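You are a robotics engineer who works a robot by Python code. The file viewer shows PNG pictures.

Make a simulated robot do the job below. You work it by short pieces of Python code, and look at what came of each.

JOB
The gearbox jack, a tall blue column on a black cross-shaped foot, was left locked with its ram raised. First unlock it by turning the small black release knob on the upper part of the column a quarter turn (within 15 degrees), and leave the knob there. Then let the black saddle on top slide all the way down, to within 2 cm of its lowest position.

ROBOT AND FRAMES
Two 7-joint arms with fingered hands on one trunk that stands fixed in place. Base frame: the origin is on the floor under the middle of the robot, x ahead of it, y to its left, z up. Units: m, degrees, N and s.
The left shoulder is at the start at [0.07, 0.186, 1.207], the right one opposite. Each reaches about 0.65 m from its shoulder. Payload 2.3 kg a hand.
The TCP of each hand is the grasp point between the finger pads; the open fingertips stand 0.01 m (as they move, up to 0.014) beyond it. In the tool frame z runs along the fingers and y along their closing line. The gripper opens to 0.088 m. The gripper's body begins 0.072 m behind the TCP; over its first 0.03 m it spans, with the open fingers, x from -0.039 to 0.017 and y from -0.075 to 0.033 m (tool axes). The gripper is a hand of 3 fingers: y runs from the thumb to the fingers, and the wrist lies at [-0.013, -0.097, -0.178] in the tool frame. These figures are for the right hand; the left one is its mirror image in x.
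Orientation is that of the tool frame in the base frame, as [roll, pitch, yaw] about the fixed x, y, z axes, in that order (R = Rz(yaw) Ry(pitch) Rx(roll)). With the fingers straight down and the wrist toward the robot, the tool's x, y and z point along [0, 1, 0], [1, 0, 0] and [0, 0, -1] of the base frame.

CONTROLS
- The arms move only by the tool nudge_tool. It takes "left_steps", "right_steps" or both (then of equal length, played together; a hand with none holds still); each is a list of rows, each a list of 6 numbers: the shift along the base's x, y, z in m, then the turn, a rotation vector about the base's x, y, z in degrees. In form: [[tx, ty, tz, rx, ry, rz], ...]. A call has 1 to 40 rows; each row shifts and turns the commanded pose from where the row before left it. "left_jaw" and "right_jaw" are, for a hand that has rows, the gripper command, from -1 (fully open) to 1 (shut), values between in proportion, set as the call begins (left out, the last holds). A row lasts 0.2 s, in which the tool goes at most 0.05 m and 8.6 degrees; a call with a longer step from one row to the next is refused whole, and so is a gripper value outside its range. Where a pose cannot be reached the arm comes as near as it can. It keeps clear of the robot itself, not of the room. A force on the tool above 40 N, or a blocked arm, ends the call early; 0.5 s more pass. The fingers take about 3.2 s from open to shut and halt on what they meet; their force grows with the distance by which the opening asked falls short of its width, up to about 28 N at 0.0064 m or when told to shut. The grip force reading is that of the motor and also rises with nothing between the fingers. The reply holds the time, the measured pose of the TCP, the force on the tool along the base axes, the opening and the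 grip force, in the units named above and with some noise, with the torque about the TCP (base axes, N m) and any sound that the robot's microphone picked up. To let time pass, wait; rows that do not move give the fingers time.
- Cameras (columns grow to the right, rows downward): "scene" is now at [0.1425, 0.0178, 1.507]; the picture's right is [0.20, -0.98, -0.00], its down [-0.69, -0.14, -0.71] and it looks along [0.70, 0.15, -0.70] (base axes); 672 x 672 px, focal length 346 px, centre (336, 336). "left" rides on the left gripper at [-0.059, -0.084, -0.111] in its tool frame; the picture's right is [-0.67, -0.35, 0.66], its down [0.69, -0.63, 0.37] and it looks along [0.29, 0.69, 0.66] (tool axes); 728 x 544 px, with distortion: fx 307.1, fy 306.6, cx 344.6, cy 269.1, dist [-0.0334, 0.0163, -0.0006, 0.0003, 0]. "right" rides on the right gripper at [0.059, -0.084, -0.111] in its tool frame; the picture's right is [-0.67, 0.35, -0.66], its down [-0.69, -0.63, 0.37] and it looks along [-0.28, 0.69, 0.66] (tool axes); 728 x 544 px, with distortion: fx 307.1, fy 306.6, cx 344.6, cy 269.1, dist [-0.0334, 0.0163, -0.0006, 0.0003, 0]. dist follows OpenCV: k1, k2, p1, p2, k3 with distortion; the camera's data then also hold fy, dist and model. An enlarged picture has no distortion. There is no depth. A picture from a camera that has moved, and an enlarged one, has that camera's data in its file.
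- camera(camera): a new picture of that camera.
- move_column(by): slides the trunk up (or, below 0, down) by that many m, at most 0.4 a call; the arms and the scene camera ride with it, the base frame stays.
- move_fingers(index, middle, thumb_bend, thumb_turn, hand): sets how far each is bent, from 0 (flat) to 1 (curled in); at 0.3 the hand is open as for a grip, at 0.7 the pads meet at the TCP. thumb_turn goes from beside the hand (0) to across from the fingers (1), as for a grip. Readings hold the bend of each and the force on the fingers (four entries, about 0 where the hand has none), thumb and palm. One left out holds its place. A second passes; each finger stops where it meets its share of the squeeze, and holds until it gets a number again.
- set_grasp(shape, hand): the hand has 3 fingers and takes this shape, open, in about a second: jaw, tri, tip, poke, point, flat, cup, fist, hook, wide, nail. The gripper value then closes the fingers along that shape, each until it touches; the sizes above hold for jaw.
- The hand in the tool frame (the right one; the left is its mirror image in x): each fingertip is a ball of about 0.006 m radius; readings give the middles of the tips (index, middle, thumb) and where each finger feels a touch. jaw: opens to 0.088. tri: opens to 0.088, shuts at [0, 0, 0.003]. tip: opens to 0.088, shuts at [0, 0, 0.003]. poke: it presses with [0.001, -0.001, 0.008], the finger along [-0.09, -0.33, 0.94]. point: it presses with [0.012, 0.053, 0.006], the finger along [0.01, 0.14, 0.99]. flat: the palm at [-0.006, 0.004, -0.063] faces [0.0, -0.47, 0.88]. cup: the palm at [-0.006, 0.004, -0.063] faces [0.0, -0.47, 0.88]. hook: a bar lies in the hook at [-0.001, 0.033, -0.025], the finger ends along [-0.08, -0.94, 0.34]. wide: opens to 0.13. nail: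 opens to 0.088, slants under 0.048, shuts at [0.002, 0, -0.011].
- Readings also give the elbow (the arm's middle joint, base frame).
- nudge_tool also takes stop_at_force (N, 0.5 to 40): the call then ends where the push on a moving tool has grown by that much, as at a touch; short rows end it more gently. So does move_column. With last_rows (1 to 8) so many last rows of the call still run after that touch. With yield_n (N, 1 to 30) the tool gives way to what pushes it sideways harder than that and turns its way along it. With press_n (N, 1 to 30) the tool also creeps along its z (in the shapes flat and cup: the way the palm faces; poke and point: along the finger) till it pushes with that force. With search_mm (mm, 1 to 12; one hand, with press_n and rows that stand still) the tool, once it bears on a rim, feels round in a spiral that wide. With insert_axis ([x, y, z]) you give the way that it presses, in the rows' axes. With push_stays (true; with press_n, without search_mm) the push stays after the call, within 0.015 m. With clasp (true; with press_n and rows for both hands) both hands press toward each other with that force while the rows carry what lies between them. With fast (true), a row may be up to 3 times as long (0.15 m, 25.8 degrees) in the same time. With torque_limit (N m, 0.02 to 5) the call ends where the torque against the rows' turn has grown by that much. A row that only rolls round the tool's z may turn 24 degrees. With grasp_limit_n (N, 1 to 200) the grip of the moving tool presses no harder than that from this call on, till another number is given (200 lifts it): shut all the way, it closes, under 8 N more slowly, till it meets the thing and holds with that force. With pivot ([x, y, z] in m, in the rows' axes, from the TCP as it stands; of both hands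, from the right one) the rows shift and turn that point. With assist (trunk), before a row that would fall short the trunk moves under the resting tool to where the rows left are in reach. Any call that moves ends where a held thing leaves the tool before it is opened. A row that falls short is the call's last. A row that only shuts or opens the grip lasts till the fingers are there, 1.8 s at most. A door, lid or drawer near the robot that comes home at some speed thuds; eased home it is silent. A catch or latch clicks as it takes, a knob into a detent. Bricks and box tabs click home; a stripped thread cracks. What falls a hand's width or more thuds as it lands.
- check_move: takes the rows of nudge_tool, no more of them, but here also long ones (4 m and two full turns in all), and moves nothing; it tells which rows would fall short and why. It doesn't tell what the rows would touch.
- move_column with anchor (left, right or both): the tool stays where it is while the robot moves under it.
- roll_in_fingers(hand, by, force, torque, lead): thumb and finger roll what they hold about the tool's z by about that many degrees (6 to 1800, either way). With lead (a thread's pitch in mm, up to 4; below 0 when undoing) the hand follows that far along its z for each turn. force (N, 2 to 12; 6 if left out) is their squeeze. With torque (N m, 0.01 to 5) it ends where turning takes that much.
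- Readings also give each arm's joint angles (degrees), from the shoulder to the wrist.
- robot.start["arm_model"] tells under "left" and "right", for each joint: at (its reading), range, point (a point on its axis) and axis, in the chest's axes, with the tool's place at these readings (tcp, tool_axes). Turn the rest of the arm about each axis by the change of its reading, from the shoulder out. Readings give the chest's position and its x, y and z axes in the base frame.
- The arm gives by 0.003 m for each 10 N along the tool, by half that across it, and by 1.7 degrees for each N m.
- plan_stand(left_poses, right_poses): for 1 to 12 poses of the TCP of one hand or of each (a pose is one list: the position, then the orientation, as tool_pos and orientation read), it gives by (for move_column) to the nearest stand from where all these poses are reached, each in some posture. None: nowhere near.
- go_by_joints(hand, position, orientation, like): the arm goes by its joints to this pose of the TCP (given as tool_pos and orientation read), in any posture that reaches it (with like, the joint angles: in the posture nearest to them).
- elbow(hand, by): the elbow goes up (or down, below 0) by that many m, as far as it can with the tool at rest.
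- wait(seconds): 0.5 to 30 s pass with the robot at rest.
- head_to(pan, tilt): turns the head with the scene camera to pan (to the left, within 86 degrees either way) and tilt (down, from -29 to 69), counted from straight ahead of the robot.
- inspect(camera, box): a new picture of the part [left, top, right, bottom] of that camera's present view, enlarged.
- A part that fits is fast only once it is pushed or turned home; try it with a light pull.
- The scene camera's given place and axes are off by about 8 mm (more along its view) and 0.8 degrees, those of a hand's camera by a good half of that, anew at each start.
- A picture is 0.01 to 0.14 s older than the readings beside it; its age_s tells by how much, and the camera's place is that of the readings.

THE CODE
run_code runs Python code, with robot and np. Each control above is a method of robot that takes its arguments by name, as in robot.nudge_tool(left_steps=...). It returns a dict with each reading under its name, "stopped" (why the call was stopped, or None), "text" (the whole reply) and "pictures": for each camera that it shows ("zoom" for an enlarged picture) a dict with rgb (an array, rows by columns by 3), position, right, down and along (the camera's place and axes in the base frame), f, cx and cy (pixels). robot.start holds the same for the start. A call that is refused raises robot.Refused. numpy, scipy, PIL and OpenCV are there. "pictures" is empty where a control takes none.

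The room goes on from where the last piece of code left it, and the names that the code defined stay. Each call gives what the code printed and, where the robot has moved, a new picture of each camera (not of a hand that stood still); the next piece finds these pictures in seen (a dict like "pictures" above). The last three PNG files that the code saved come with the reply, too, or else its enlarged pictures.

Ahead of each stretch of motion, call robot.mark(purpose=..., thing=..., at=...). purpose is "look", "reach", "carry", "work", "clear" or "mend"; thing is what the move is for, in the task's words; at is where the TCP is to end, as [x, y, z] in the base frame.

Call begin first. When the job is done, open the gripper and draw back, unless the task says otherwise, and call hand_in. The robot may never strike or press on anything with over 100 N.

Request:
begin()

```text
The code runs in /workdir/runs/start0.
t: 0.0
left_tool_pos: [0.3616, 0.1167, 1.4057]
left_orientation: [-179.8, 0.0, 90.0]
left_ft_force: [-0.9, -0.1, -0.4]
left_torque: [0.0, -0.04, 0.01]
left_opening: 0.0874
left_grasp_force: 0.0
left_shape: jaw
left_bend: [0.3, 0.3, 0.3, 0.97]
left_finger forces: [0.0, 0.0, 0.0, 0.0, 0.1, 0.0]
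left_fingertips: [[-0.0044, 0.0498, 0.0016], [0.0092, 0.0506, 0.0029], [-0.0008, -0.0492, 0.0006]]
left_joint angles: [158.3, 13.0, 76.2, 44.3, 116.0, 107.3, -148.4]
left_elbow: [0.1605, 0.2152, 1.4164]
right_tool_pos: [0.3498, -0.1824, 1.4235]
right_orientation: [-179.9, 0.0, 90.0]
right_ft_force: [0.2, -0.1, -0.7]
right_torque: [0.01, 0.02, 0.0]
right_opening: 0.0879
right_grasp_force: 0.0
right_shape: jaw
right_bend: [0.3, 0.3, 0.3, 0.97]
right_finger forces: [0.0, 0.0, 0.0, 0.1, 0.0, 0.1]
right_fingertips: [[0.0054, 0.0494, 0.0024], [-0.0088, 0.0497, 0.0035], [0.0001, -0.05, 0.0008]]
right_joint angles: [165.0, 15.8, 57.5, 35.9, -52.8, -108.2, 15.6]
right_elbow: [0.1385, -0.2279, 1.4235]
trunk travel left (down, up): [-0.765, 0.075]
chest position: [0.0046, -0.0004, 1.2072]
chest axes: [[1.0, 0.0002, -0.0034], [-0.0002, 1.0, 0.0003], [0.0034, -0.0003, 1.0]]
head pan, tilt: [11.8, 44.5]
at 0 s; pictures: scene, right, left
```

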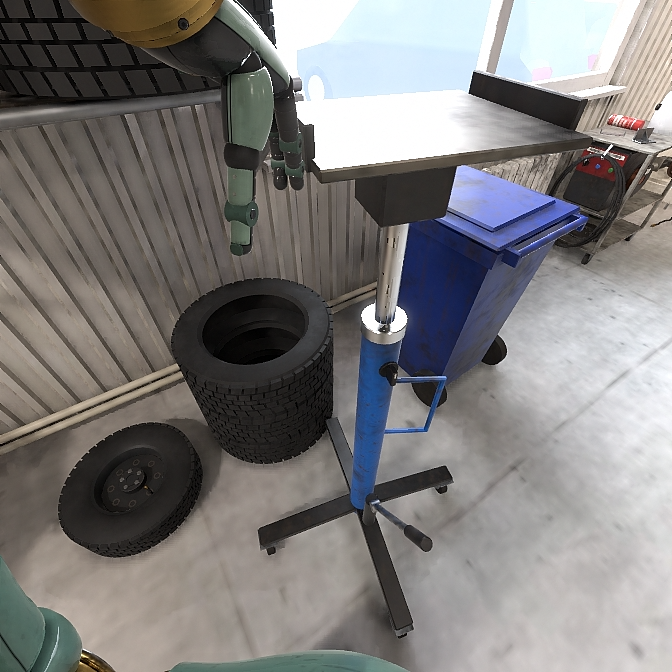

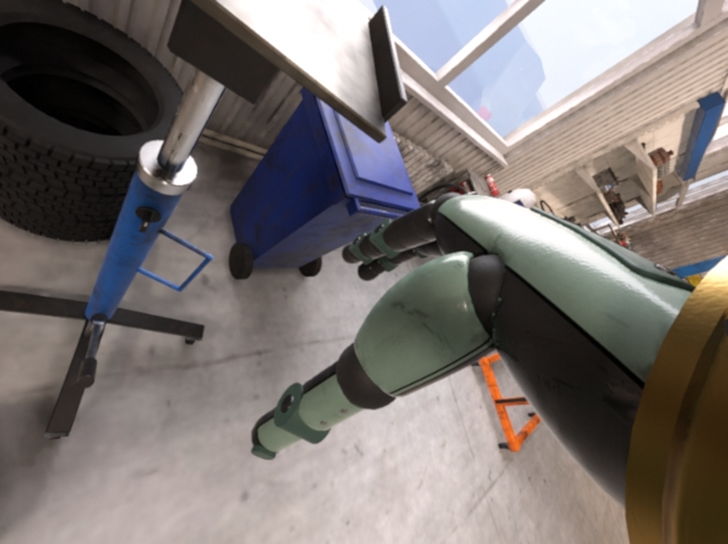

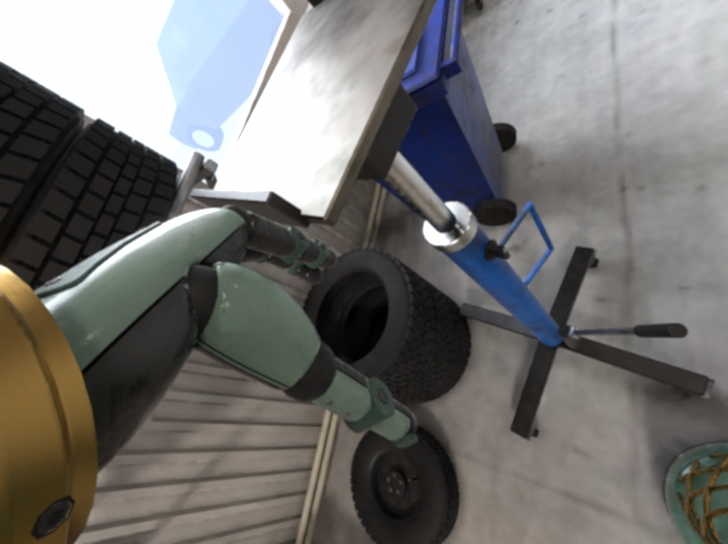

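```python
import numpy as np
from PIL import Image
st=robot.start
print(st.keys())
for k,p in st['pictures'].items():
    print(k,{a:b for a,b in p.items() if a!='rgb'})
print(st['arm_model'])
z1=robot.inspect(camera='scene',box=[340,300,460,420])
z2=robot.inspect(camera='right',box=[100,130,220,250])
z3=robot.inspect(camera='left',box=[420,180,540,300])
for i,z in enumerate([z1,z2,z3]):
    p=z['pictures']['zoom']
    print({a:b for a,b in p.items() if a!='rgb'},p['rgb'].shape)
    Image.fromarray(p['rgb']).save(f'z{i}.png')
```

```text
dict_keys(['stopped', 'text', 't', 'left_tool_pos', 'left_orientation', 'left_ft_force', 'left_torque', 'left_opening', 'left_grasp_force', 'left_shape', 'left_bend', 'left_finger forces', 'left_fingertips', 'left_joint angles', 'left_elbow', 'right_tool_pos', 'right_orientation', 'right_ft_force', 'right_torque', 'right_opening', 'right_grasp_force', 'right_shape', 'right_bend', 'right_finger forces', 'right_fingertips', 'right_joint angles', 'right_elbow', 'trunk travel left (down, up)', 'chest position', 'chest axes', 'head pan, tilt', 'pictures', 'arm_model'])
scene {'position': array([0.1425, 0.0178, 1.507 ]), 'right': array([ 0.2048, -0.9788, -0.001 ]), 'down': array([-0.6881, -0.1432, -0.7114]), 'along': array([ 0.6961,  0.1464, -0.7028]), 'f': 346.2, 'cx': 336.0, 'cy': 336.0, 'age_s': 0.086}
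right {'position': array([ 0.2638, -0.1232,  1.5352]), 'right': array([ 0.3486, -0.671 ,  0.6543]), 'down': array([-0.6299, -0.6847, -0.3666]), 'along': array([ 0.694 , -0.2844, -0.6614]), 'f': 307.1, 'cx': 344.6, 'cy': 269.1, 'fy': 306.6, 'dist': array([-0.0334,  0.0163, -0.0006,  0.0003,  0.    ]), 'model': 'radial', 'age_s': 0.099}
left {'position': array([0.2766, 0.0576, 1.5159]), 'right': array([-0.3483, -0.6706, -0.6551]), 'down': array([-0.631 ,  0.6845, -0.3653]), 'along': array([ 0.6932,  0.286 , -0.6615]), 'f': 307.1, 'cx': 344.6, 'cy': 269.1, 'fy': 306.6, 'dist': array([-0.0334,  0.0163, -0.0006,  0.0003,  0.    ]), 'model': 'radial', 'age_s': 0.094}
{'left': {'at': [158.34, 12.99, 76.17, 44.3, 115.96, 107.31, -148.4], 'range': [[-66.0, 170.0], [-23.0, 147.0], [-147.0, 147.0], [2.0, 144.0], [-164.0, 164.0], [-115.0, 115.0], [-172.0, 172.0]], 'point': [[0.0659, 0.1326, -0.0001], [0.0659, 0.1864, -0.0001], [0.0903, 0.2018, 0.0621], [0.1544, 0.2161, 0.21], [0.1867, 0.2015, 0.272], [0.2537, 0.1298, 0.3768], [0.287, 0.1297, 0.3331]], 'axis': [[0.0, -1.0, 0.0003], [-0.9306, 0.0001, 0.3659], [-0.3566, -0.2251, -0.9067], [0.884, 0.2329, -0.4054], [-0.4664, 0.4997, -0.7299], [0.4163, 0.8521, 0.3173], [-0.6064, 0.0002, 0.7952]], 'slides': [False, False, False, False, False, False, False], 'tcp': [0.3516, 0.117, 0.1996], 'tool_axes': [[-0.0003, 1.0, -0.0005], [1.0, 0.0004, 0.0057], [0.0057, -0.0005, -1.0]]}, 'right': {'at': [165.04, 15.85, 57.54, 35.87, -52.76, -108.21, 15.55], 'range': [[-66.0, 170.0], [-23.0, 147.0], [-147.0, 147.0], [2.0, 144.0], [-164.0, 164.0], [-115.0, 115.0], [-172.0, 172.0]], 'point': [[0.0659, -0.1318, 0.0], [0.0659, -0.1855, 0.0], [0.0827, -0.2043, 0.0639], [0.1352, -0.2292, 0.2148], [0.1641, -0.2309, 0.2801], [0.2412, -0.1943, 0.3956], [0.2746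, -0.1943, 0.3519]], 'axis': [[0.0, -1.0, 0.0003], [0.967, -0.0001, -0.2548], [0.2451, -0.2728, 0.9303], [-0.7785, 0.5165, 0.3566], [0.5372, 0.2545, 0.8042], [0.2128, -0.9634, 0.1628], [0.6075, -0.0001, -0.7943]], 'slides': [False, False, False, False, False, False, False], 'tcp': [0.3394, -0.1816, 0.2185], 'tool_axes': [[0.0002, 1.0, 0.0001], [1.0, -0.0002, 0.0071], [0.0071, 0.0001, -1.0]]}}
{'position': array([0.1425, 0.0178, 1.507 ]), 'right': array([ 0.2048, -0.9788, -0.001 ]), 'down': array([-0.6881, -0.1432, -0.7114]), 'along': array([ 0.6961,  0.1464, -0.7028]), 'f': 1938.6, 'cx': -22.4, 'cy': 201.6, 'age_s': 0.086} (672, 672, 3)
{'position': array([ 0.2638, -0.1232,  1.5352]), 'right': array([ 0.3486, -0.671 ,  0.6543]), 'down': array([-0.6299, -0.6847, -0.3666]), 'along': array([ 0.694 , -0.2844, -0.6614]), 'f': 1362.9, 'cx': 1194.1, 'cy': 627.9, 'age_s': 0.099} (543, 728, 3)
{'position': array([0.2766, 0.0576, 1.5159]), 'right': array([-0.3483, -0.6706, -0.6551]), 'down': array([-0.631 ,  0.6845, -0.3653]), 'along': array([ 0.6932,  0.286 , -0.6615]), 'f': 1370.6, 'cx': -245.9, 'cy': 402.7, 'age_s': 0.094} (543, 728, 3)
at 0 s; pictures: z0.png, z1.png, z2.png
```

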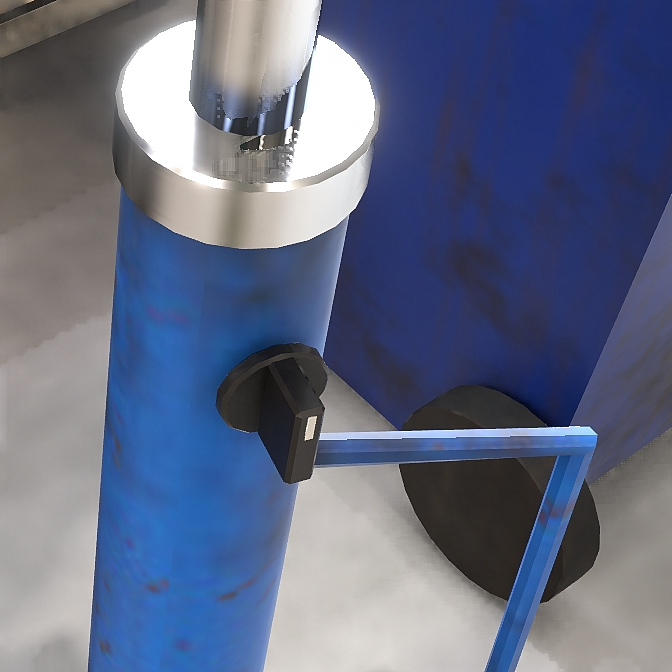

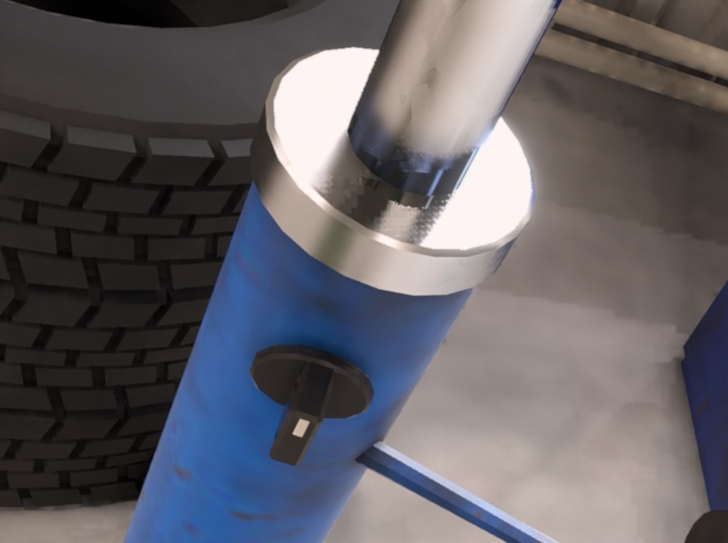

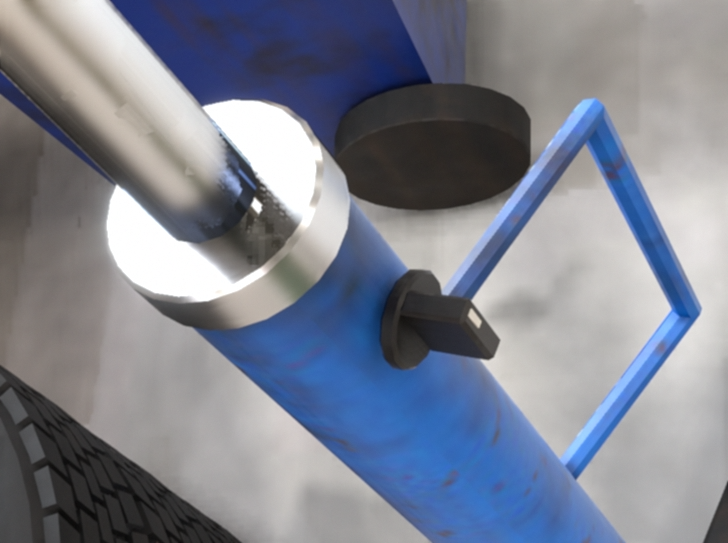

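```python
import cv2
def ray(p,uv):
    if 'dist' in p:
        K=np.array([[p['f'],0,p['cx']],[0,p['fy'],p['cy']],[0,0,1]])
        x,y=cv2.undistortPoints(np.array([[uv]],float),K,np.array(p['dist']))[0,0]
    else:
        x,y=(uv[0]-p['cx'])/p['f'],(uv[1]-p['cy'])/p['f']
    d=x*np.array(p['right'])+y*np.array(p['down'])+np.array(p['along'])
    return np.array(p['position']),d/np.linalg.norm(d)
def tri(obs):
    A=np.zeros((3,3));b=np.zeros(3);rs=[ray(p,uv) for p,uv in obs]
    for o,d in rs:
        M=np.eye(3)-np.outer(d,d);A+=M;b+=M@o
    X=np.linalg.solve(A,b)
    return X.round(4),[round(float(np.linalg.norm(np.cross(X-o,d))),4) for o,d in rs]
def proj(p,X):
    v=np.array(X)-p['position'];c=np.array([v@p['right'],v@p['down'],v@p['along']])
    if 'dist' in p:
        K=np.array([[p['f'],0,p['cx']],[0,p['fy'],p['cy']],[0,0,1]])
        return cv2.projectPoints(c[None],np.zeros(3),np.zeros(3),K,np.array(p['dist']))[0][0,0]
    return np.array([p['cx']+p['f']*c[0]/c[2],p['cy']+p['f']*c[1]/c[2]])
def atz(p,uv,z):
    o,d=ray(p,uv);return (o+d*(z-o[2])/d[2]).round(4)
Z=[z['pictures']['zoom'] for z in (z1,z2,z3)]
S,Rr,L=[st['pictures'][k] for k in('scene','right','left')]
print('mark',tri([(Z[0],(311,428)),(Z[1],(300.5,428)),(Z[2],(474.5,319))]))
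print('disc',tri([(Z[0],(274,390)),(Z[1],(310,388)),(Z[2],(420,320))]))
print('collar top',tri([(Z[0],(248,102)),(Z[1],(400,150)),(Z[2],(214,200))]))
print('blade end top',tri([(Z[0],(311,411)),(Z[1],(304,412)),(Z[2],(466,311))]))
print('blade end bot',tri([(Z[0],(299,481)),(Z[1],(283,461)),(Z[2],(495,350))]))
print('handle top corner',tri([(Z[0],(585,438)),(Z[2],(592,110)),(Rr,(212,257))]))
print('saddle near-right corner',tri([(S,(592,137)),(Rr,(385,135))]))
print('saddle near-left corner',tri([(S,(321,171)),(L,(329,217))]))
print('pedal end',tri([(S,(428,545)),(L,(684,331)),(Rr,(87,384))]))
print('near foot end',tri([(S,(404,627)),(L,(709,387)),(Rr,(57,433))]))
print('left foot end',tri([(S,(260,538)),(L,(520,433))]))
print('right foot end',tri([(S,(449,473)),(L,(585,249)),(Rr,(203,329))]))
a=robot.inspect(camera='scene',box=[280,30,610,360])
Image.fromarray(a['pictures']['zoom']['rgb']).save('a.png')
b=robot.inspect(camera='scene',box=[240,400,490,650])
Image.fromarray(b['pictures']['zoom']['rgb']).save('b.png')
```

```text
mark (array([5.4140e-01, 3.0000e-04, 1.0285e+00]), [0.0064, 0.0048, 0.0074])
disc (array([0.5602, 0.0123, 1.0211]), [0.0055, 0.0047, 0.0069])
collar top (array([0.5945, 0.0343, 1.1146]), [0.007, 0.0035, 0.0067])
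blade end top (array([0.5411, 0.0013, 1.0377]), [0.0066, 0.0043, 0.007])
blade end bot (array([5.4180e-01, 9.0000e-04, 1.0004e+00]), [0.0064, 0.0049, 0.0075])
handle top corner (array([ 0.6302, -0.1037,  0.9402]), [0.0065, 0.0065, 0.004])
saddle near-right corner (array([ 0.5584, -0.1457,  1.4118]), [0.0037, 0.0037])
saddle near-left corner (array([0.4494, 0.0981, 1.3968]), [0.0025, 0.0025])
pedal end (array([ 0.3569, -0.108 ,  0.7795]), [0.0028, 0.0066, 0.0067])
near foot end (array([ 0.2893, -0.1371,  0.2928]), [0.0006, 0.0097, 0.0103])
left foot end (array([0.4347, 0.3432, 0.1986]), [0.0003, 0.0003])
right foot end (array([ 0.7575, -0.2577,  0.2836]), [0.0113, 0.0086, 0.0052])
at 0 s; pictures: a.png, b.png
```

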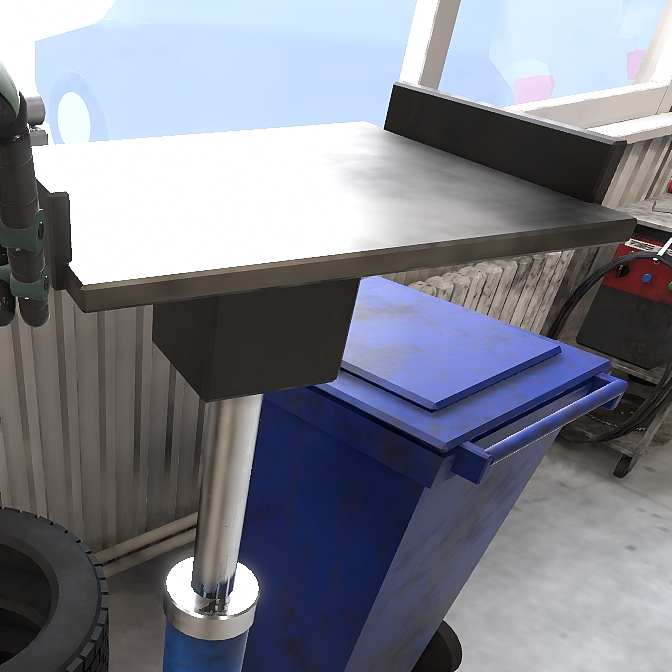

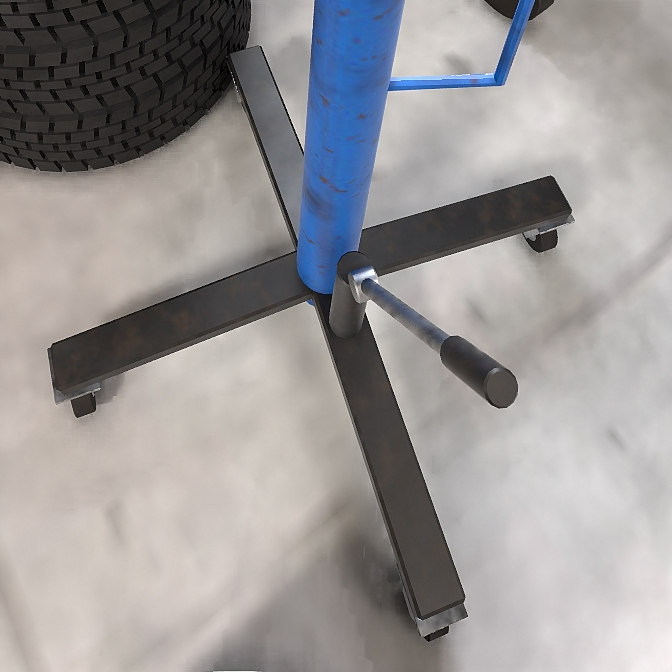

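```python
from scipy.spatial.transform import Rotation as Rot
from scipy.optimize import least_squares
def projN(p,X):
    v=np.asarray(X,float).reshape(-1,3)-p['position']
    c=np.stack([v@p['right'],v@p['down'],v@p['along']],1)
    x=c[:,0]/c[:,2];y=c[:,1]/c[:,2]
    if 'dist' in p:
        k1,k2,p1,p2,k3=p['dist'];r2=x*x+y*y;g=1+k1*r2+k2*r2*r2
        x,y=x*g+2*p1*x*y+p2*(r2+2*x*x),y*g+p1*(r2+2*y*y)+2*p2*x*y
    uv=np.stack([p['cx']+p['f']*x,p['cy']+p.get('fy',p['f'])*y],1)
    uv[c[:,2]<=0.01]=-1e4
    return uv
def virt(p,f=600,n=1100):
    v=dict(position=p['position'],right=S['right'],down=S['down'],along=S['along'],f=f,cx=n/2,cy=n/2)
    u,w=np.meshgrid(np.arange(n),np.arange(n))
    D=((u-n/2)/f)[...,None]*v['right']+((w-n/2)/f)[...,None]*v['down']+v['along']
    m=projN(p,D.reshape(-1,3)+p['position']).reshape(n,n,2).astype(np.float32)
    v['rgb']=cv2.remap(p['rgb'],m[...,0],m[...,1],cv2.INTER_CUBIC)
    return v
V=[virt(p) for p in (S,Rr,L)]
for i,v in enumerate(V): Image.fromarray(v['rgb']).save(f'v{i}.png')
```

```text
at 0 s; pictures: v0.png, v1.png, v2.png
```

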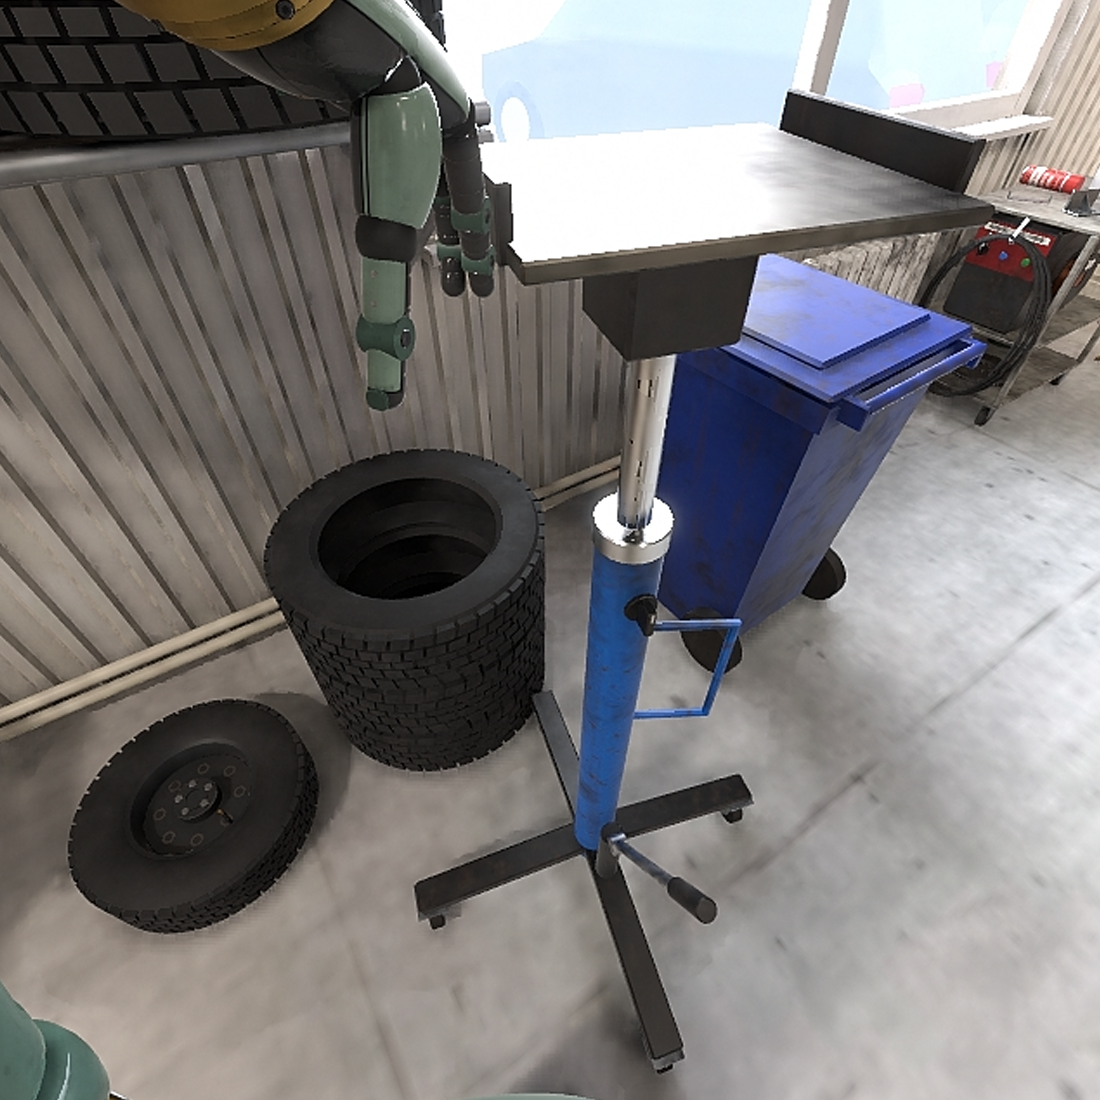

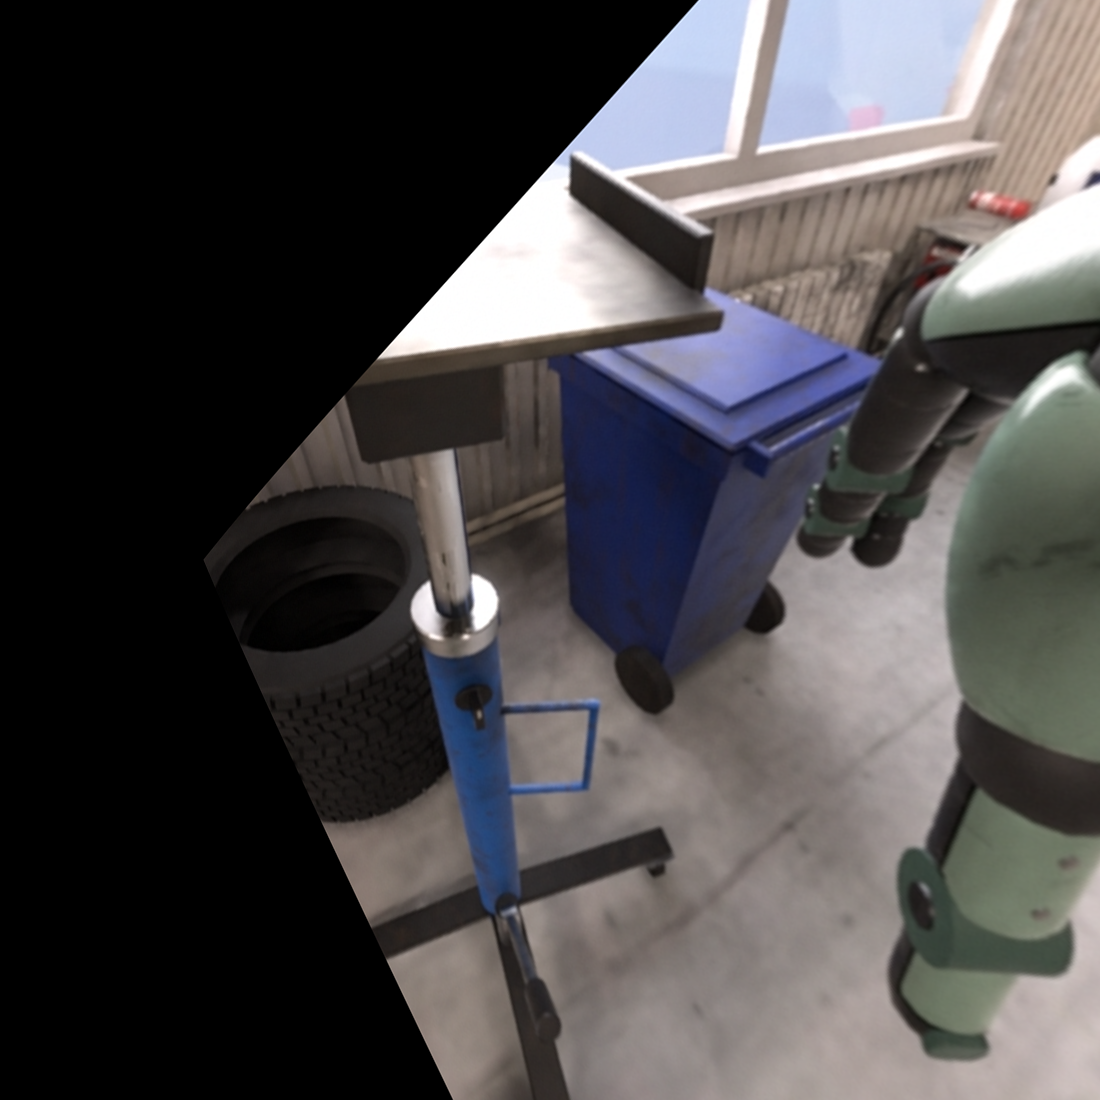

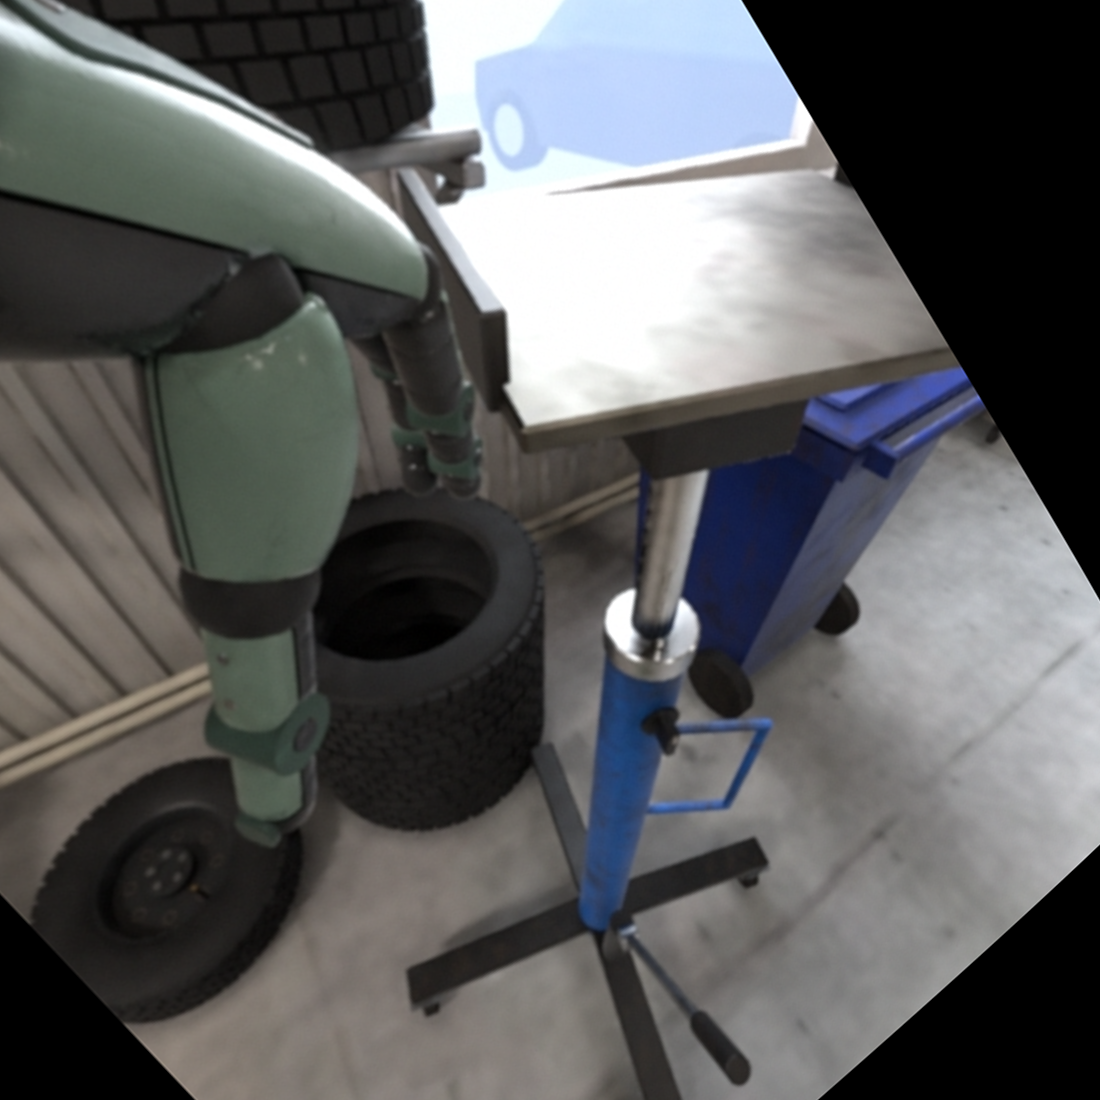

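```python
def floorimg(p,res=0.004):
    xs=np.arange(2.0,-0.2,-res);ys=np.arange(1.0,-1.8,-res)
    Y,X=np.meshgrid(ys,xs)
    m=projN(p,np.stack([X,Y,0*X],-1)).reshape(*X.shape,2).astype(np.float32)
    im=cv2.remap(p['rgb'],m[...,0],m[...,1],cv2.INTER_CUBIC)
    return im,xs,ys
F=[floorimg(p) for p in (S,Rr,L)]
xs,ys=F[0][1:]
def hp(im):
    g=cv2.cvtColor(im,cv2.COLOR_RGB2GRAY).astype(np.float32)
    return cv2.GaussianBlur(g,(0,0),2)-cv2.GaussianBlur(g,(0,0),12)
H=[hp(f[0]) for f in F]
def okp(im,r,c,h):
    q=im[r-h:r+h,c-h:c+h].astype(int)
    return q.min()>85 and (q.max(2)-q.min(2)).max()<35
fl=[]
for r in range(70,len(xs)-70,35):
    for c in range(70,len(ys)-70,35):
        if not okp(F[0][0],r,c,32): continue
        ob=[(0,S,projN(S,[xs[r],ys[c],0])[0])];info=[]
        for k,p in((1,Rr),(2,L)):
            m=cv2.matchTemplate(H[k][r-50:r+50,c-50:c+50],H[0][r-25:r+25,c-25:c+25],cv2.TM_CCOEFF_NORMED)
            _,mx,_,lc=cv2.minMaxLoc(m);r2=r+lc[1]-25;c2=c+lc[0]-25
            if mx>0.8 and okp(F[k][0],r2,c2,28):
                ob.append((k,p,projN(p,[xs[r2],ys[c2],0])[0]));info.append((k,r2-r,c2-c,round(mx,2)))
        if len(ob)>1: fl.append(ob);print(round(xs[r],2),round(ys[c],2),info)
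pts={
'mark':[(0,Z[0],(311,428)),(1,Z[1],(300.5,428)),(2,Z[2],(474.5,319))],
'disc':[(0,Z[0],(274,390)),(1,Z[1],(310,388)),(2,Z[2],(420,320))],
'collar':[(0,Z[0],(248,102)),(1,Z[1],(400,150)),(2,Z[2],(214,200))],
'btop':[(0,Z[0],(311,411)),(1,Z[1],(304,412)),(2,Z[2],(466,311))],
'bbot':[(0,Z[0],(299,481)),(1,Z[1],(283,461)),(2,Z[2],(495,350))],
'h1':[(0,V[0],(736,623)),(1,V[1],(595,705)),(2,V[2],(765,723))],
'h2':[(0,V[0],(706,712)),(1,V[1],(586,787)),(2,V[2],(727,804))],
'sadR':[(0,V[0],(993,208)),(1,V[1],(722,311))],
'sadL':[(0,V[0],(523,264)),(2,V[2],(524,429))],
'lipfar':[(0,V[0],(787,91)),(1,V[1],(571,154))],
'blockR':[(0,V[0],(738,342)),(1,V[1],(501,438)),(2,V[2],(792,452))],
'blockL':[(0,V[0],(626,361)),(1,V[1],(365,462)),(2,V[2],(655,478))],
'lid':[(0,V[0],(826,364)),(1,V[1],(727,408)),(2,V[2],(838,409))],
'footR':[(0,V[0],(739,773)),(1,V[1],(662,827)),(2,V[2],(754,837))],
'footL':[(0,V[0],(414,884)),(2,V[2],(406,970))],
'footF':[(0,V[0],(551,690)),(2,V[2],(552,743))],
'sill':[(0,V[0],(1053,118)),(1,V[1],(998,143))],
}
def Rm(o): return Rot.from_euler('xyz',o,degrees=True).as_matrix()
def tips(r,h): return np.array(r[h+'_tool_pos'])+np.array(r[h+'_fingertips'])@Rm(r[h+'_orientation']).T
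print(projN(V[0],tips(st,'left')),projN(V[2],tips(st,'left')),projN(V[1],tips(st,'right')))
def adj(p,e):
    q=dict(p);M=Rot.from_rotvec(e[3:]).as_matrix()
    q['position']=p['position']+e[:3]
    for k in('right','down','along'):q[k]=M@p[k]
    return q
names=list(pts)
x0=np.r_[np.zeros(18),np.concatenate([tri([(p,uv) for _,p,uv in pts[n]])[0] for n in names]),np.concatenate([atz(S,o[0][2],0)[:2] for o in fl])]
tl,tr=tips(st,'left'),tips(st,'right')
known=[(0,V[0],(481,284),tl[0]),(0,V[0],(453,284),tl[1]),(2,V[2],(461,479),tl[0]),(2,V[2],(420,477),tl[1]),(1,V[1],(820,537),tr[0]),(1,V[1],(876,545),tr[1])]
def res(x):
    E=x[:18].reshape(3,6);P=dict(zip(names,x[18:18+3*len(names)].reshape(-1,3)));G=x[18+3*len(names):].reshape(-1,2)
    r=[E[0,:3]/0.006,E[0,3:]/0.01,E[1:,:3].ravel()/0.003,E[1:,3:].ravel()/0.006]
    for n in names:
        for k,p,uv in pts[n]: r.append((projN(adj(p,E[k]),P[n])[0]-uv)/p['f']/0.002)
    for g,ob in zip(G,fl):
        for k,p,uv in ob: r.append((projN(adj(p,E[k]),[*g,0])[0]-uv)/p['f']/0.002)
    for k,p,uv,X in known: r.append((projN(adj(p,E[k]),X)[0]-uv)/p['f']/0.012)
    r.append([(P['sadR'][2]-P['sadL'][2])/0.001,(P['blockR'][2]-P['blockL'][2])/0.001,(P['footR'][2]-P['footL'][2])/0.002,(P['footF'][2]-P['footL'][2])/0.002])
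    r.append((P['h1']-P['h2'])[:2]/0.001);r.append((P['btop']-P['bbot'])[:2]/0.001)
    return np.concatenate(r)
sol=least_squares(res,x0,loss='soft_l1',x_scale=0.01)
E=sol.x[:18].reshape(3,6);P=dict(zip(names,sol.x[18:18+3*len(names)].reshape(-1,3)))
print(sol.cost,len(sol.fun));print(E[:,:3].round(4),np.degrees(E[:,3:]).round(2))
for n in names:print(n,P[n].round(4))
```

```text
1.72 -0.82 [(1, 10, -13, 0.94), (2, -1, -4, 0.97)]
1.72 -0.96 [(1, 10, -13, 0.96), (2, -1, -3, 0.96)]
1.72 -1.1 [(2, -2, -4, 0.97)]
1.72 -1.24 [(2, -2, -4, 0.99)]
1.58 -0.82 [(1, 9, -12, 0.95), (2, -1, -3, 0.97)]
1.58 -0.96 [(1, 9, -12, 0.95), (2, -1, -3, 0.96)]
1.58 -1.1 [(2, -2, -3, 0.98)]
1.58 -1.24 [(2, -2, -3, 0.99)]
1.44 -0.82 [(1, 8, -11, 0.88), (2, -1, -3, 0.95)]
1.44 -0.96 [(2, -1, -3, 0.97)]
1.44 -1.1 [(2, -2, -2, 0.98)]
1.44 -1.24 [(2, -2, -2, 0.93)]
1.3 -0.54 [(2, 0, -3, 0.89)]
1.3 -0.68 [(1, 8, -10, 0.89), (2, 0, -3, 0.92)]
1.3 -0.82 [(1, 7, -10, 0.95), (2, -1, -3, 0.96)]
1.3 -0.96 [(2, -1, -2, 0.97)]
1.3 -1.1 [(2, -2, -2, 0.94)]
1.16 -0.54 [(1, 8, -8, 0.86), (2, 0, -2, 0.9)]
1.16 -0.68 [(1, 7, -9, 0.87), (2, 0, -2, 0.91)]
1.16 -0.82 [(1, 7, -10, 0.83), (2, -1, -2, 0.95)]
0.74 -0.54 [(1, 6, -7, 0.89)]
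0.6 -0.4 [(1, 6, -6, 0.91)]
0.6 -0.54 [(1, 6, -6, 0.84)]
0.46 -0.4 [(1, 7, -6, 0.92)]
[[468.10487855 275.22067497]
 [440.64100172 275.25675152]
 [370.33327175 377.793511  ]] [[464.17917297 480.45049258]
 [422.9195805  476.64504988]
 [282.26484666 796.68027983]] [[839.8860526  534.7695246 ]
 [892.41559891 544.13382289]
 [960.84968543 950.35283421]]
26.03909346145737 244
[[-0.0023  0.0027  0.0067]
 [ 0.0051 -0.0051 -0.0049]
 [-0.0013 -0.0012  0.0005]] [[ 0.1   0.37  0.49]
 [-0.31 -0.59 -0.39]
 [ 0.27  0.11 -0.15]]
mark [5.663e-01 2.000e-04 9.922e-01]
disc [0.5873 0.013  0.9828]
collar [0.6233 0.0366 1.0849]
btop [0.5663 0.0012 1.0017]
bbot [0.5665 0.001  0.9624]
h1 [ 0.6589 -0.1085  0.9002]
h2 [ 0.6588 -0.1089  0.6799]
sadR [ 0.5922 -0.1554  1.4022]
sadL [0.4433 0.1008 1.4026]
lipfar [ 0.7932 -0.0392  1.4298]
blockR [ 0.6074 -0.0271  1.2964]
blockL [0.5632 0.0542 1.2959]
lid [ 1.3108 -0.261   0.938 ]
footR [ 0.8544 -0.2792  0.1234]
footL [0.4654 0.3895 0.1234]
footF [0.9839 0.2068 0.1235]
sill [ 3.59   -1.3876  1.0091]
at 0 s; pictures: none, as the robot has not moved
```

```python
yaw=np.radians(30.2);a=np.array([np.cos(yaw),np.sin(yaw),0]);lf=np.array([-a[1],a[0],0]);up=np.array([0,0,1.])
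kend=np.array([0.5664,0.001,0.982])
def Rk(th):  # th>0 clockwise as seen from the robot; 0: fingers on the right, thumb on the left
    y=-lf;M=np.stack([np.cross(y,a),y,a],1)
    return Rot.from_rotvec(a*np.radians(th)).as_matrix()@M
def eul(M): return Rot.from_matrix(M).as_euler('xyz',degrees=True)
am=st['arm_model'];C=np.array(st['chest axes']).T;cp=np.array(st['chest position'])
def fk(h,q,dz=0):
    m=am[h];M=np.eye(3);t=np.zeros(3);pts_=[]
    for i in range(7):
        p=np.array(m['point'][i]);pts_.append(M@p+t)
        Ri=Rot.from_rotvec(np.array(m['axis'][i])*np.radians(q[i]-m['at'][i])).as_matrix()
        t=M@(p-Ri@p)+t;M=M@Ri
    o=cp+[0,0,dz]
    return C@(M@m['tcp']+t)+o,C@M@np.array(m['tool_axes']).T,np.array(pts_)@C.T+o
def ik(h,p,M,q0,dz=0,w=1e-5):
    rg=np.array(am[h]['range'])
    def f(q):
        pp,MM,_=fk(h,q,dz)
        return np.r_[pp-p,0.2*Rot.from_matrix(MM@M.T).as_rotvec(),w*(q-q0)]
    s=least_squares(f,np.clip(q0,rg[:,0]+1,rg[:,1]-1),bounds=(rg[:,0],rg[:,1]))
    return s.x,np.linalg.norm(s.fun[:6])
g=kend+0.009*a
for th in range(-180,181,30):
    ps=robot.plan_stand(right_poses=[[*g,*eul(Rk(th))]])
    q,e=ik('right',g,Rk(th),np.array([20,20,0,70,0,0,0.]))
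    print(th,q.round(0),round(e,4),fk('right',q)[2][[3,5]].round(2).tolist(),ps['text'][:150])
def path(p0,M0,p1,M1,n,via=None,ease=True):
    rv=Rot.from_matrix(M1@M0.T).as_rotvec(degrees=True)
    s=np.linspace(0,1,n+1)
    if ease: s=0.5*s+0.5*(3*s**2-2*s**3)
    if via is None: via=(p0+p1)/2
    Pp=((1-s)**2)[:,None]*p0+(2*s*(1-s))[:,None]*via+(s**2)[:,None]*p1
    return np.c_[np.diff(Pp,axis=0),np.diff(s)[:,None]*rv].tolist()
p0=np.array(st['right_tool_pos']);M0=Rm(st['right_orientation'])
pre=kend-0.06*a
print(Rot.from_matrix(Rk(0)@M0.T).as_rotvec(degrees=True))
rows=path(p0,M0,pre,Rk(0),22,via=np.array([0.40,-0.16,1.03]))
for th in(-95,95):
    print(robot.check_move(right_steps=rows+[[*(g-pre),0,0,0],[0,0,0,*(a*th)]])['text'])
```

```text
solution.py:74: UserWarning: Gimbal lock detected. Setting third angle to zero since it is not possible to uniquely determine all angles.
-180 [ 66.   2.  50.  12.  53. -62. 144.] 0.0074 [[0.27, -0.18, 1.1], [0.46, -0.17, 1.0]] by: -0.2
-150 [ 60.   1.  59.  12.  63. -68. 157.] 0.0242 [[0.26, -0.17, 1.08], [0.44, -0.16, 0.97]] by: -0.2
-120 [ 54.  -1.  74.  12.  67. -71. 171.] 0.0334 [[0.25, -0.16, 1.07], [0.42, -0.13, 0.94]] by: -0.3
-90 [ 52.   1.  75.  28.  90. -71. 172.] 0.0383 [[0.25, -0.17, 1.06], [0.39, -0.09, 0.92]] by: -0.3
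-60 [ 53. -17.  -1.  12.  -1.  74.  25.] 0.0251 [[0.23, -0.12, 1.06], [0.38, -0.06, 0.92]] by: -0.3
-30 [ 54. -21.   7.  12.  10.  68.  39.] 0.0088 [[0.23, -0.1, 1.06], [0.38, -0.02, 0.93]] by: -0.3
0 [ 68. -12.  43.  43.  -2.  72.  46.] 0.0 [[0.27, -0.12, 1.11], [0.37, -0.0, 0.97]] by: -0.2
30 [72.  0. 66. 62.  0. 65. 50.] 0.0 [[0.28, -0.17, 1.13], [0.38, -0.01, 1.02]] by: -0.2
60 [74. 10. 76. 71. 14. 51. 56.] 0.0 [[0.29, -0.2, 1.14], [0.39, -0.03, 1.06]] by: -0.1
90 [76. 17. 79. 72. 35. 31. 60.] 0.0 [[0.29, -0.23, 1.15], [0.41, -0.07, 1.08]] by: -0.1
120 [90. 13. 47. 63. 61. -9. 83.] 0.0 [[0.3, -0.22, 1.19], [0.44, -0.12, 1.07]] by: -0.1
150 [ 82.  11.  46.  45.  51. -37. 117.] 0.0 [[0.29, -0.21, 1.16], [0.46, -0.15, 1.04]] by: -0.2
180 [ 66.   2.  50.  12.  53. -62. 144.] 0.0074 [[0.27, -0.18, 1.1], [0.46, -0.17, 1.0]] by: -0.2
[ 80.95850391 -46.64726194 -46.64726194]
right hand would fall short: row 10, 11, 12, 13, 14, 15, 16, 17, 18, 19, 20, 21, 22, 23, 24 (row 10: joint 4 at its end (1 is at the shoulder); short by 0.01 m and 2.0 degrees; the last pose is in reach with the trunk moved by -0.15 m; with assist the robot looks for a place from which the rows are in reach)
right fingertips at the last pose, as now bent (base frame): [[0.569, 0.015, 1.03], [0.577, 0.003, 1.033], [0.575, 0.002, 0.932]]
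right hand would fall short: row 10, 11, 12, 13, 14, 15, 16, 17, 18, 19, 20, 21, 22, 23, 24 (row 10: joint 4 at its end (1 is at the shoulder); short by 0.01 m and 2.0 degrees; another posture of the arm reaches the last pose; with assist the robot looks for a place from which the rows are in reach)
right fingertips at the last pose, as now bent (base frame): [[0.574, 0.006, 0.933], [0.567, 0.019, 0.933], [0.575, 0.002, 1.032]]
at 0 s; pictures: scene
```

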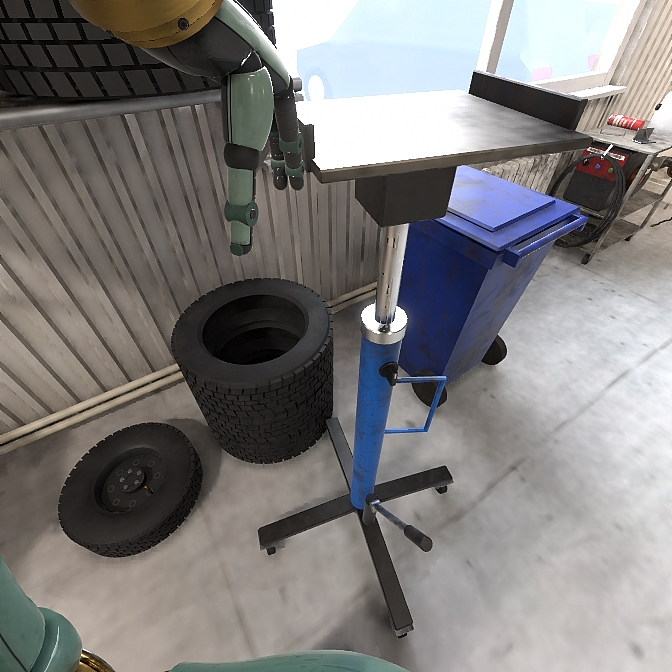

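```python
import warnings;warnings.filterwarnings('ignore')
ax=np.array([0.6233,0.0355,0])
def clear(X,dzs=0):
    X=np.atleast_2d(X);u=(X-ax)@a;v=(X-ax)@lf;z=X[:,2]
    def box(hu,hv,z0,z1): return np.linalg.norm(np.maximum(np.c_[abs(u)-hu,abs(v)-hv,np.maximum(z0-z,z-z1)],0),axis=1)
    col=np.hypot(np.maximum(np.hypot(u,v)-0.043,0),np.maximum(z-1.3,0))
    return np.min([box(0.125,0.152,1.39+dzs,1.435+dzs),box(0.048,0.048,1.295+dzs,1.39+dzs),col])
HB=np.array([[x,y,z] for x in(-0.024,0.02) for y in(-0.057,0.062) for z in(-0.1,-0.05,0.009)]+[[0.075,-0.1,-0.111],[-0.013,-0.097,-0.178]])
for dz in(-0.2,-0.25):
    q=np.array([50,15,30,70,0,60,30.])
    for th in [0,-30,-60,-95,0,45,95]:
        q,e=ik('right',g,Rk(th),np.r_[70,15,40,q[3:]],dz)
        print(dz,th,q.round(0),round(e,4),fk('right',q,dz)[2][[3,5]].round(2).tolist())
qs=np.array(st['right_joint angles'])
for back in(0.06,0.10):
  pre=kend-back*a
  qg,e=ik('right',pre,Rk(0),np.array([60,15,40,80,0,70,40.]),-0.22);print(qg.round(0),e)
  for dz in(0,-0.22):
    print('trunk',dz)
    for s in np.linspace(0,1,11):
        p,M,J=fk('right',qs+s*(qg-qs),dz)
        print(round(s,1),p.round(3),M[:,2].round(2),J[5].round(2),round(clear(p+HB@M.T),3))
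```

```text
-0.2 0 [102.   5.  65.  85.  11.  82.  22.] 0.0 [[0.3, -0.18, 1.04], [0.37, -0.0, 0.97]]
-0.2 -30 [102.   1.  49.  81.  -2.  86.  16.] 0.0 [[0.3, -0.17, 1.04], [0.38, -0.02, 0.92]]
-0.2 -60 [101.   1.  38.  76. -20.  87.   4.] 0.0 [[0.3, -0.17, 1.03], [0.4, -0.05, 0.89]]
-0.2 -95 [101.   3.  29.  69. -41.  84.  -9.] 0.0 [[0.3, -0.19, 1.03], [0.43, -0.1, 0.89]]
-0.2 0 [85.  9. 88. 85. -5. 83.  4.] 0.0 [[0.3, -0.2, 0.98], [0.37, -0.0, 0.97]]
-0.2 45 [92. 12. 96. 85. 30. 76. 25.] 0.0 [[0.3, -0.21, 1.02], [0.38, -0.02, 1.04]]
-0.2 95 [97. 21. 98. 78. 70. 53. 37.] 0.0 [[0.29, -0.24, 1.04], [0.42, -0.08, 1.08]]
-0.25 0 [109.   6.  68.  86.  18.  80.  17.] 0.0 [[0.29, -0.19, 1.02], [0.37, -0.0, 0.97]]
-0.25 -30 [110.   3.  53.  85.   2.  83.  11.] 0.0 [[0.29, -0.18, 1.02], [0.38, -0.02, 0.92]]
-0.25 -60 [109.   4.  43.  82. -18.  83.   0.] 0.0 [[0.29, -0.19, 1.01], [0.4, -0.05, 0.89]]
-0.25 -95 [109.   7.  33.  75. -41.  79. -11.] 0.0 [[0.29, -0.2, 1.01], [0.43, -0.1, 0.89]]
-0.25 0 [90.  9. 93. 86.  0. 83. -3.] 0.0 [[0.3, -0.2, 0.96], [0.37, -0.0, 0.97]]
-0.25 45 [ 98.  11. 100.  81.  36.  78.  19.] 0.0 [[0.3, -0.21, 0.99], [0.38, -0.02, 1.04]]
-0.25 95 [103.  18. 101.  72.  76.  59.  31.] 0.0 [[0.29, -0.23, 1.01], [0.42, -0.08, 1.08]]
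[107.  17.  68. 112.  12.  96.  22.] 2.736836005420085e-06
trunk 0
0.0 [ 0.345 -0.182  1.424] [ 0. -0. -1.] [ 0.25 -0.19  1.6 ] 0.161
0.1 [ 0.408 -0.122  1.409] [ 0.13  0.1  -0.99] [ 0.29 -0.17  1.57] 0.075
0.2 [ 0.449 -0.055  1.394] [ 0.2   0.28 -0.94] [ 0.33 -0.15  1.53] 0.008
0.3 [0.471 0.007 1.381] [ 0.21  0.5  -0.84] [ 0.36 -0.13  1.49] 0.0
0.4 [0.483 0.056 1.374] [ 0.19  0.71 -0.68] [ 0.38 -0.11  1.44] 0.0
0.5 [0.493 0.086 1.369] [ 0.18  0.87 -0.47] [ 0.39 -0.09  1.39] 0.0
0.6 [0.506 0.094 1.359] [ 0.23  0.94 -0.24] [ 0.39 -0.07  1.34] 0.0
0.7 [0.52  0.083 1.338] [ 0.35  0.94 -0.05] [ 0.38 -0.06  1.3 ] 0.0
0.8 [0.532 0.055 1.302] [0.52 0.85 0.06] [ 0.36 -0.05  1.25] 0.0
0.9 [0.532 0.017 1.254] [0.71 0.7  0.07] [ 0.34 -0.04  1.22] 0.024
1.0 [ 0.515 -0.029  1.202] [0.86 0.5  0.  ] [ 0.31 -0.03  1.19] 0.087
trunk -0.22
0.0 [ 0.345 -0.182  1.204] [ 0. -0. -1.] [ 0.25 -0.19  1.38] 0.183
0.1 [ 0.408 -0.122  1.189] [ 0.13  0.1  -0.99] [ 0.29 -0.17  1.35] 0.13
0.2 [ 0.449 -0.055  1.174] [ 0.2   0.28 -0.94] [ 0.33 -0.15  1.31] 0.091
0.3 [0.471 0.007 1.161] [ 0.21  0.5  -0.84] [ 0.36 -0.13  1.27] 0.045
0.4 [0.483 0.056 1.154] [ 0.19  0.71 -0.68] [ 0.38 -0.11  1.22] 0.037
0.5 [0.493 0.086 1.149] [ 0.18  0.87 -0.47] [ 0.39 -0.09  1.17] 0.032
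0.6 [0.506 0.094 1.139] [ 0.23  0.94 -0.24] [ 0.39 -0.07  1.12] 0.022
0.7 [0.52  0.083 1.118] [ 0.35  0.94 -0.05] [ 0.38 -0.06  1.08] 0.007
0.8 [0.532 0.055 1.082] [0.52 0.85 0.06] [ 0.36 -0.05  1.03] 0.0
0.9 [0.532 0.017 1.034] [0.71 0.7  0.07] [ 0.34 -0.04  1.  ] 0.026
1.0 [ 0.515 -0.029  0.982] [0.86 0.5  0.  ] [ 0.31 -0.03  0.97] 0.087
[108.  22.  68. 125.  11. 104.  22.] 3.095862347026769e-06
trunk 0
0.0 [ 0.345 -0.182  1.424] [ 0. -0. -1.] [ 0.25 -0.19  1.6 ] 0.161
0.1 [ 0.409 -0.122  1.407] [ 0.13  0.1  -0.99] [ 0.29 -0.17  1.57] 0.074
0.2 [ 0.448 -0.054  1.389] [ 0.2   0.29 -0.94] [ 0.33 -0.15  1.53] 0.008
0.3 [0.468 0.009 1.375] [ 0.2   0.51 -0.84] [ 0.36 -0.13  1.48] 0.0
0.4 [0.475 0.058 1.367] [ 0.17  0.72 -0.67] [ 0.37 -0.11  1.43] 0.0
0.5 [0.48  0.086 1.361] [ 0.16  0.88 -0.45] [ 0.38 -0.09  1.38] 0.0
0.6 [0.489 0.091 1.351] [ 0.21  0.95 -0.22] [ 0.37 -0.07  1.33] 0.0
0.7 [0.5   0.076 1.33 ] [ 0.34  0.94 -0.03] [ 0.36 -0.06  1.29] 0.004
0.8 [0.507 0.045 1.295] [0.52 0.85 0.07] [ 0.34 -0.06  1.25] 0.012
0.9 [5.020e-01 1.000e-03 1.249e+00] [0.71 0.7  0.08] [ 0.31 -0.05  1.21] 0.056
1.0 [ 0.48  -0.049  1.202] [0.86 0.5  0.  ] [ 0.28 -0.05  1.19] 0.124
trunk -0.22
0.0 [ 0.345 -0.182  1.204] [ 0. -0. -1.] [ 0.25 -0.19  1.38] 0.183
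0.1 [ 0.409 -0.122  1.187] [ 0.13  0.1  -0.99] [ 0.29 -0.17  1.35] 0.131
0.2 [ 0.448 -0.054  1.169] [ 0.2   0.29 -0.94] [ 0.33 -0.15  1.31] 0.091
0.3 [0.468 0.009 1.155] [ 0.2   0.51 -0.84] [ 0.36 -0.13  1.26] 0.049
0.4 [0.475 0.058 1.147] [ 0.17  0.72 -0.67] [ 0.37 -0.11  1.21] 0.046
0.5 [0.48  0.086 1.141] [ 0.16  0.88 -0.45] [ 0.38 -0.09  1.16] 0.044
0.6 [0.489 0.091 1.131] [ 0.21  0.95 -0.22] [ 0.37 -0.07  1.11] 0.038
0.7 [0.5   0.076 1.11 ] [ 0.34  0.94 -0.03] [ 0.36 -0.06  1.07] 0.021
0.8 [0.507 0.045 1.075] [0.52 0.85 0.07] [ 0.34 -0.06  1.03] 0.015
0.9 [5.020e-01 1.000e-03 1.029e+00] [0.71 0.7  0.08] [ 0.31 -0.05  0.99] 0.057
1.0 [ 0.48  -0.049  0.982] [0.86 0.5  0.  ] [ 0.28 -0.05  0.97] 0.124
at 0 s; pictures: none, as the robot has not moved
```

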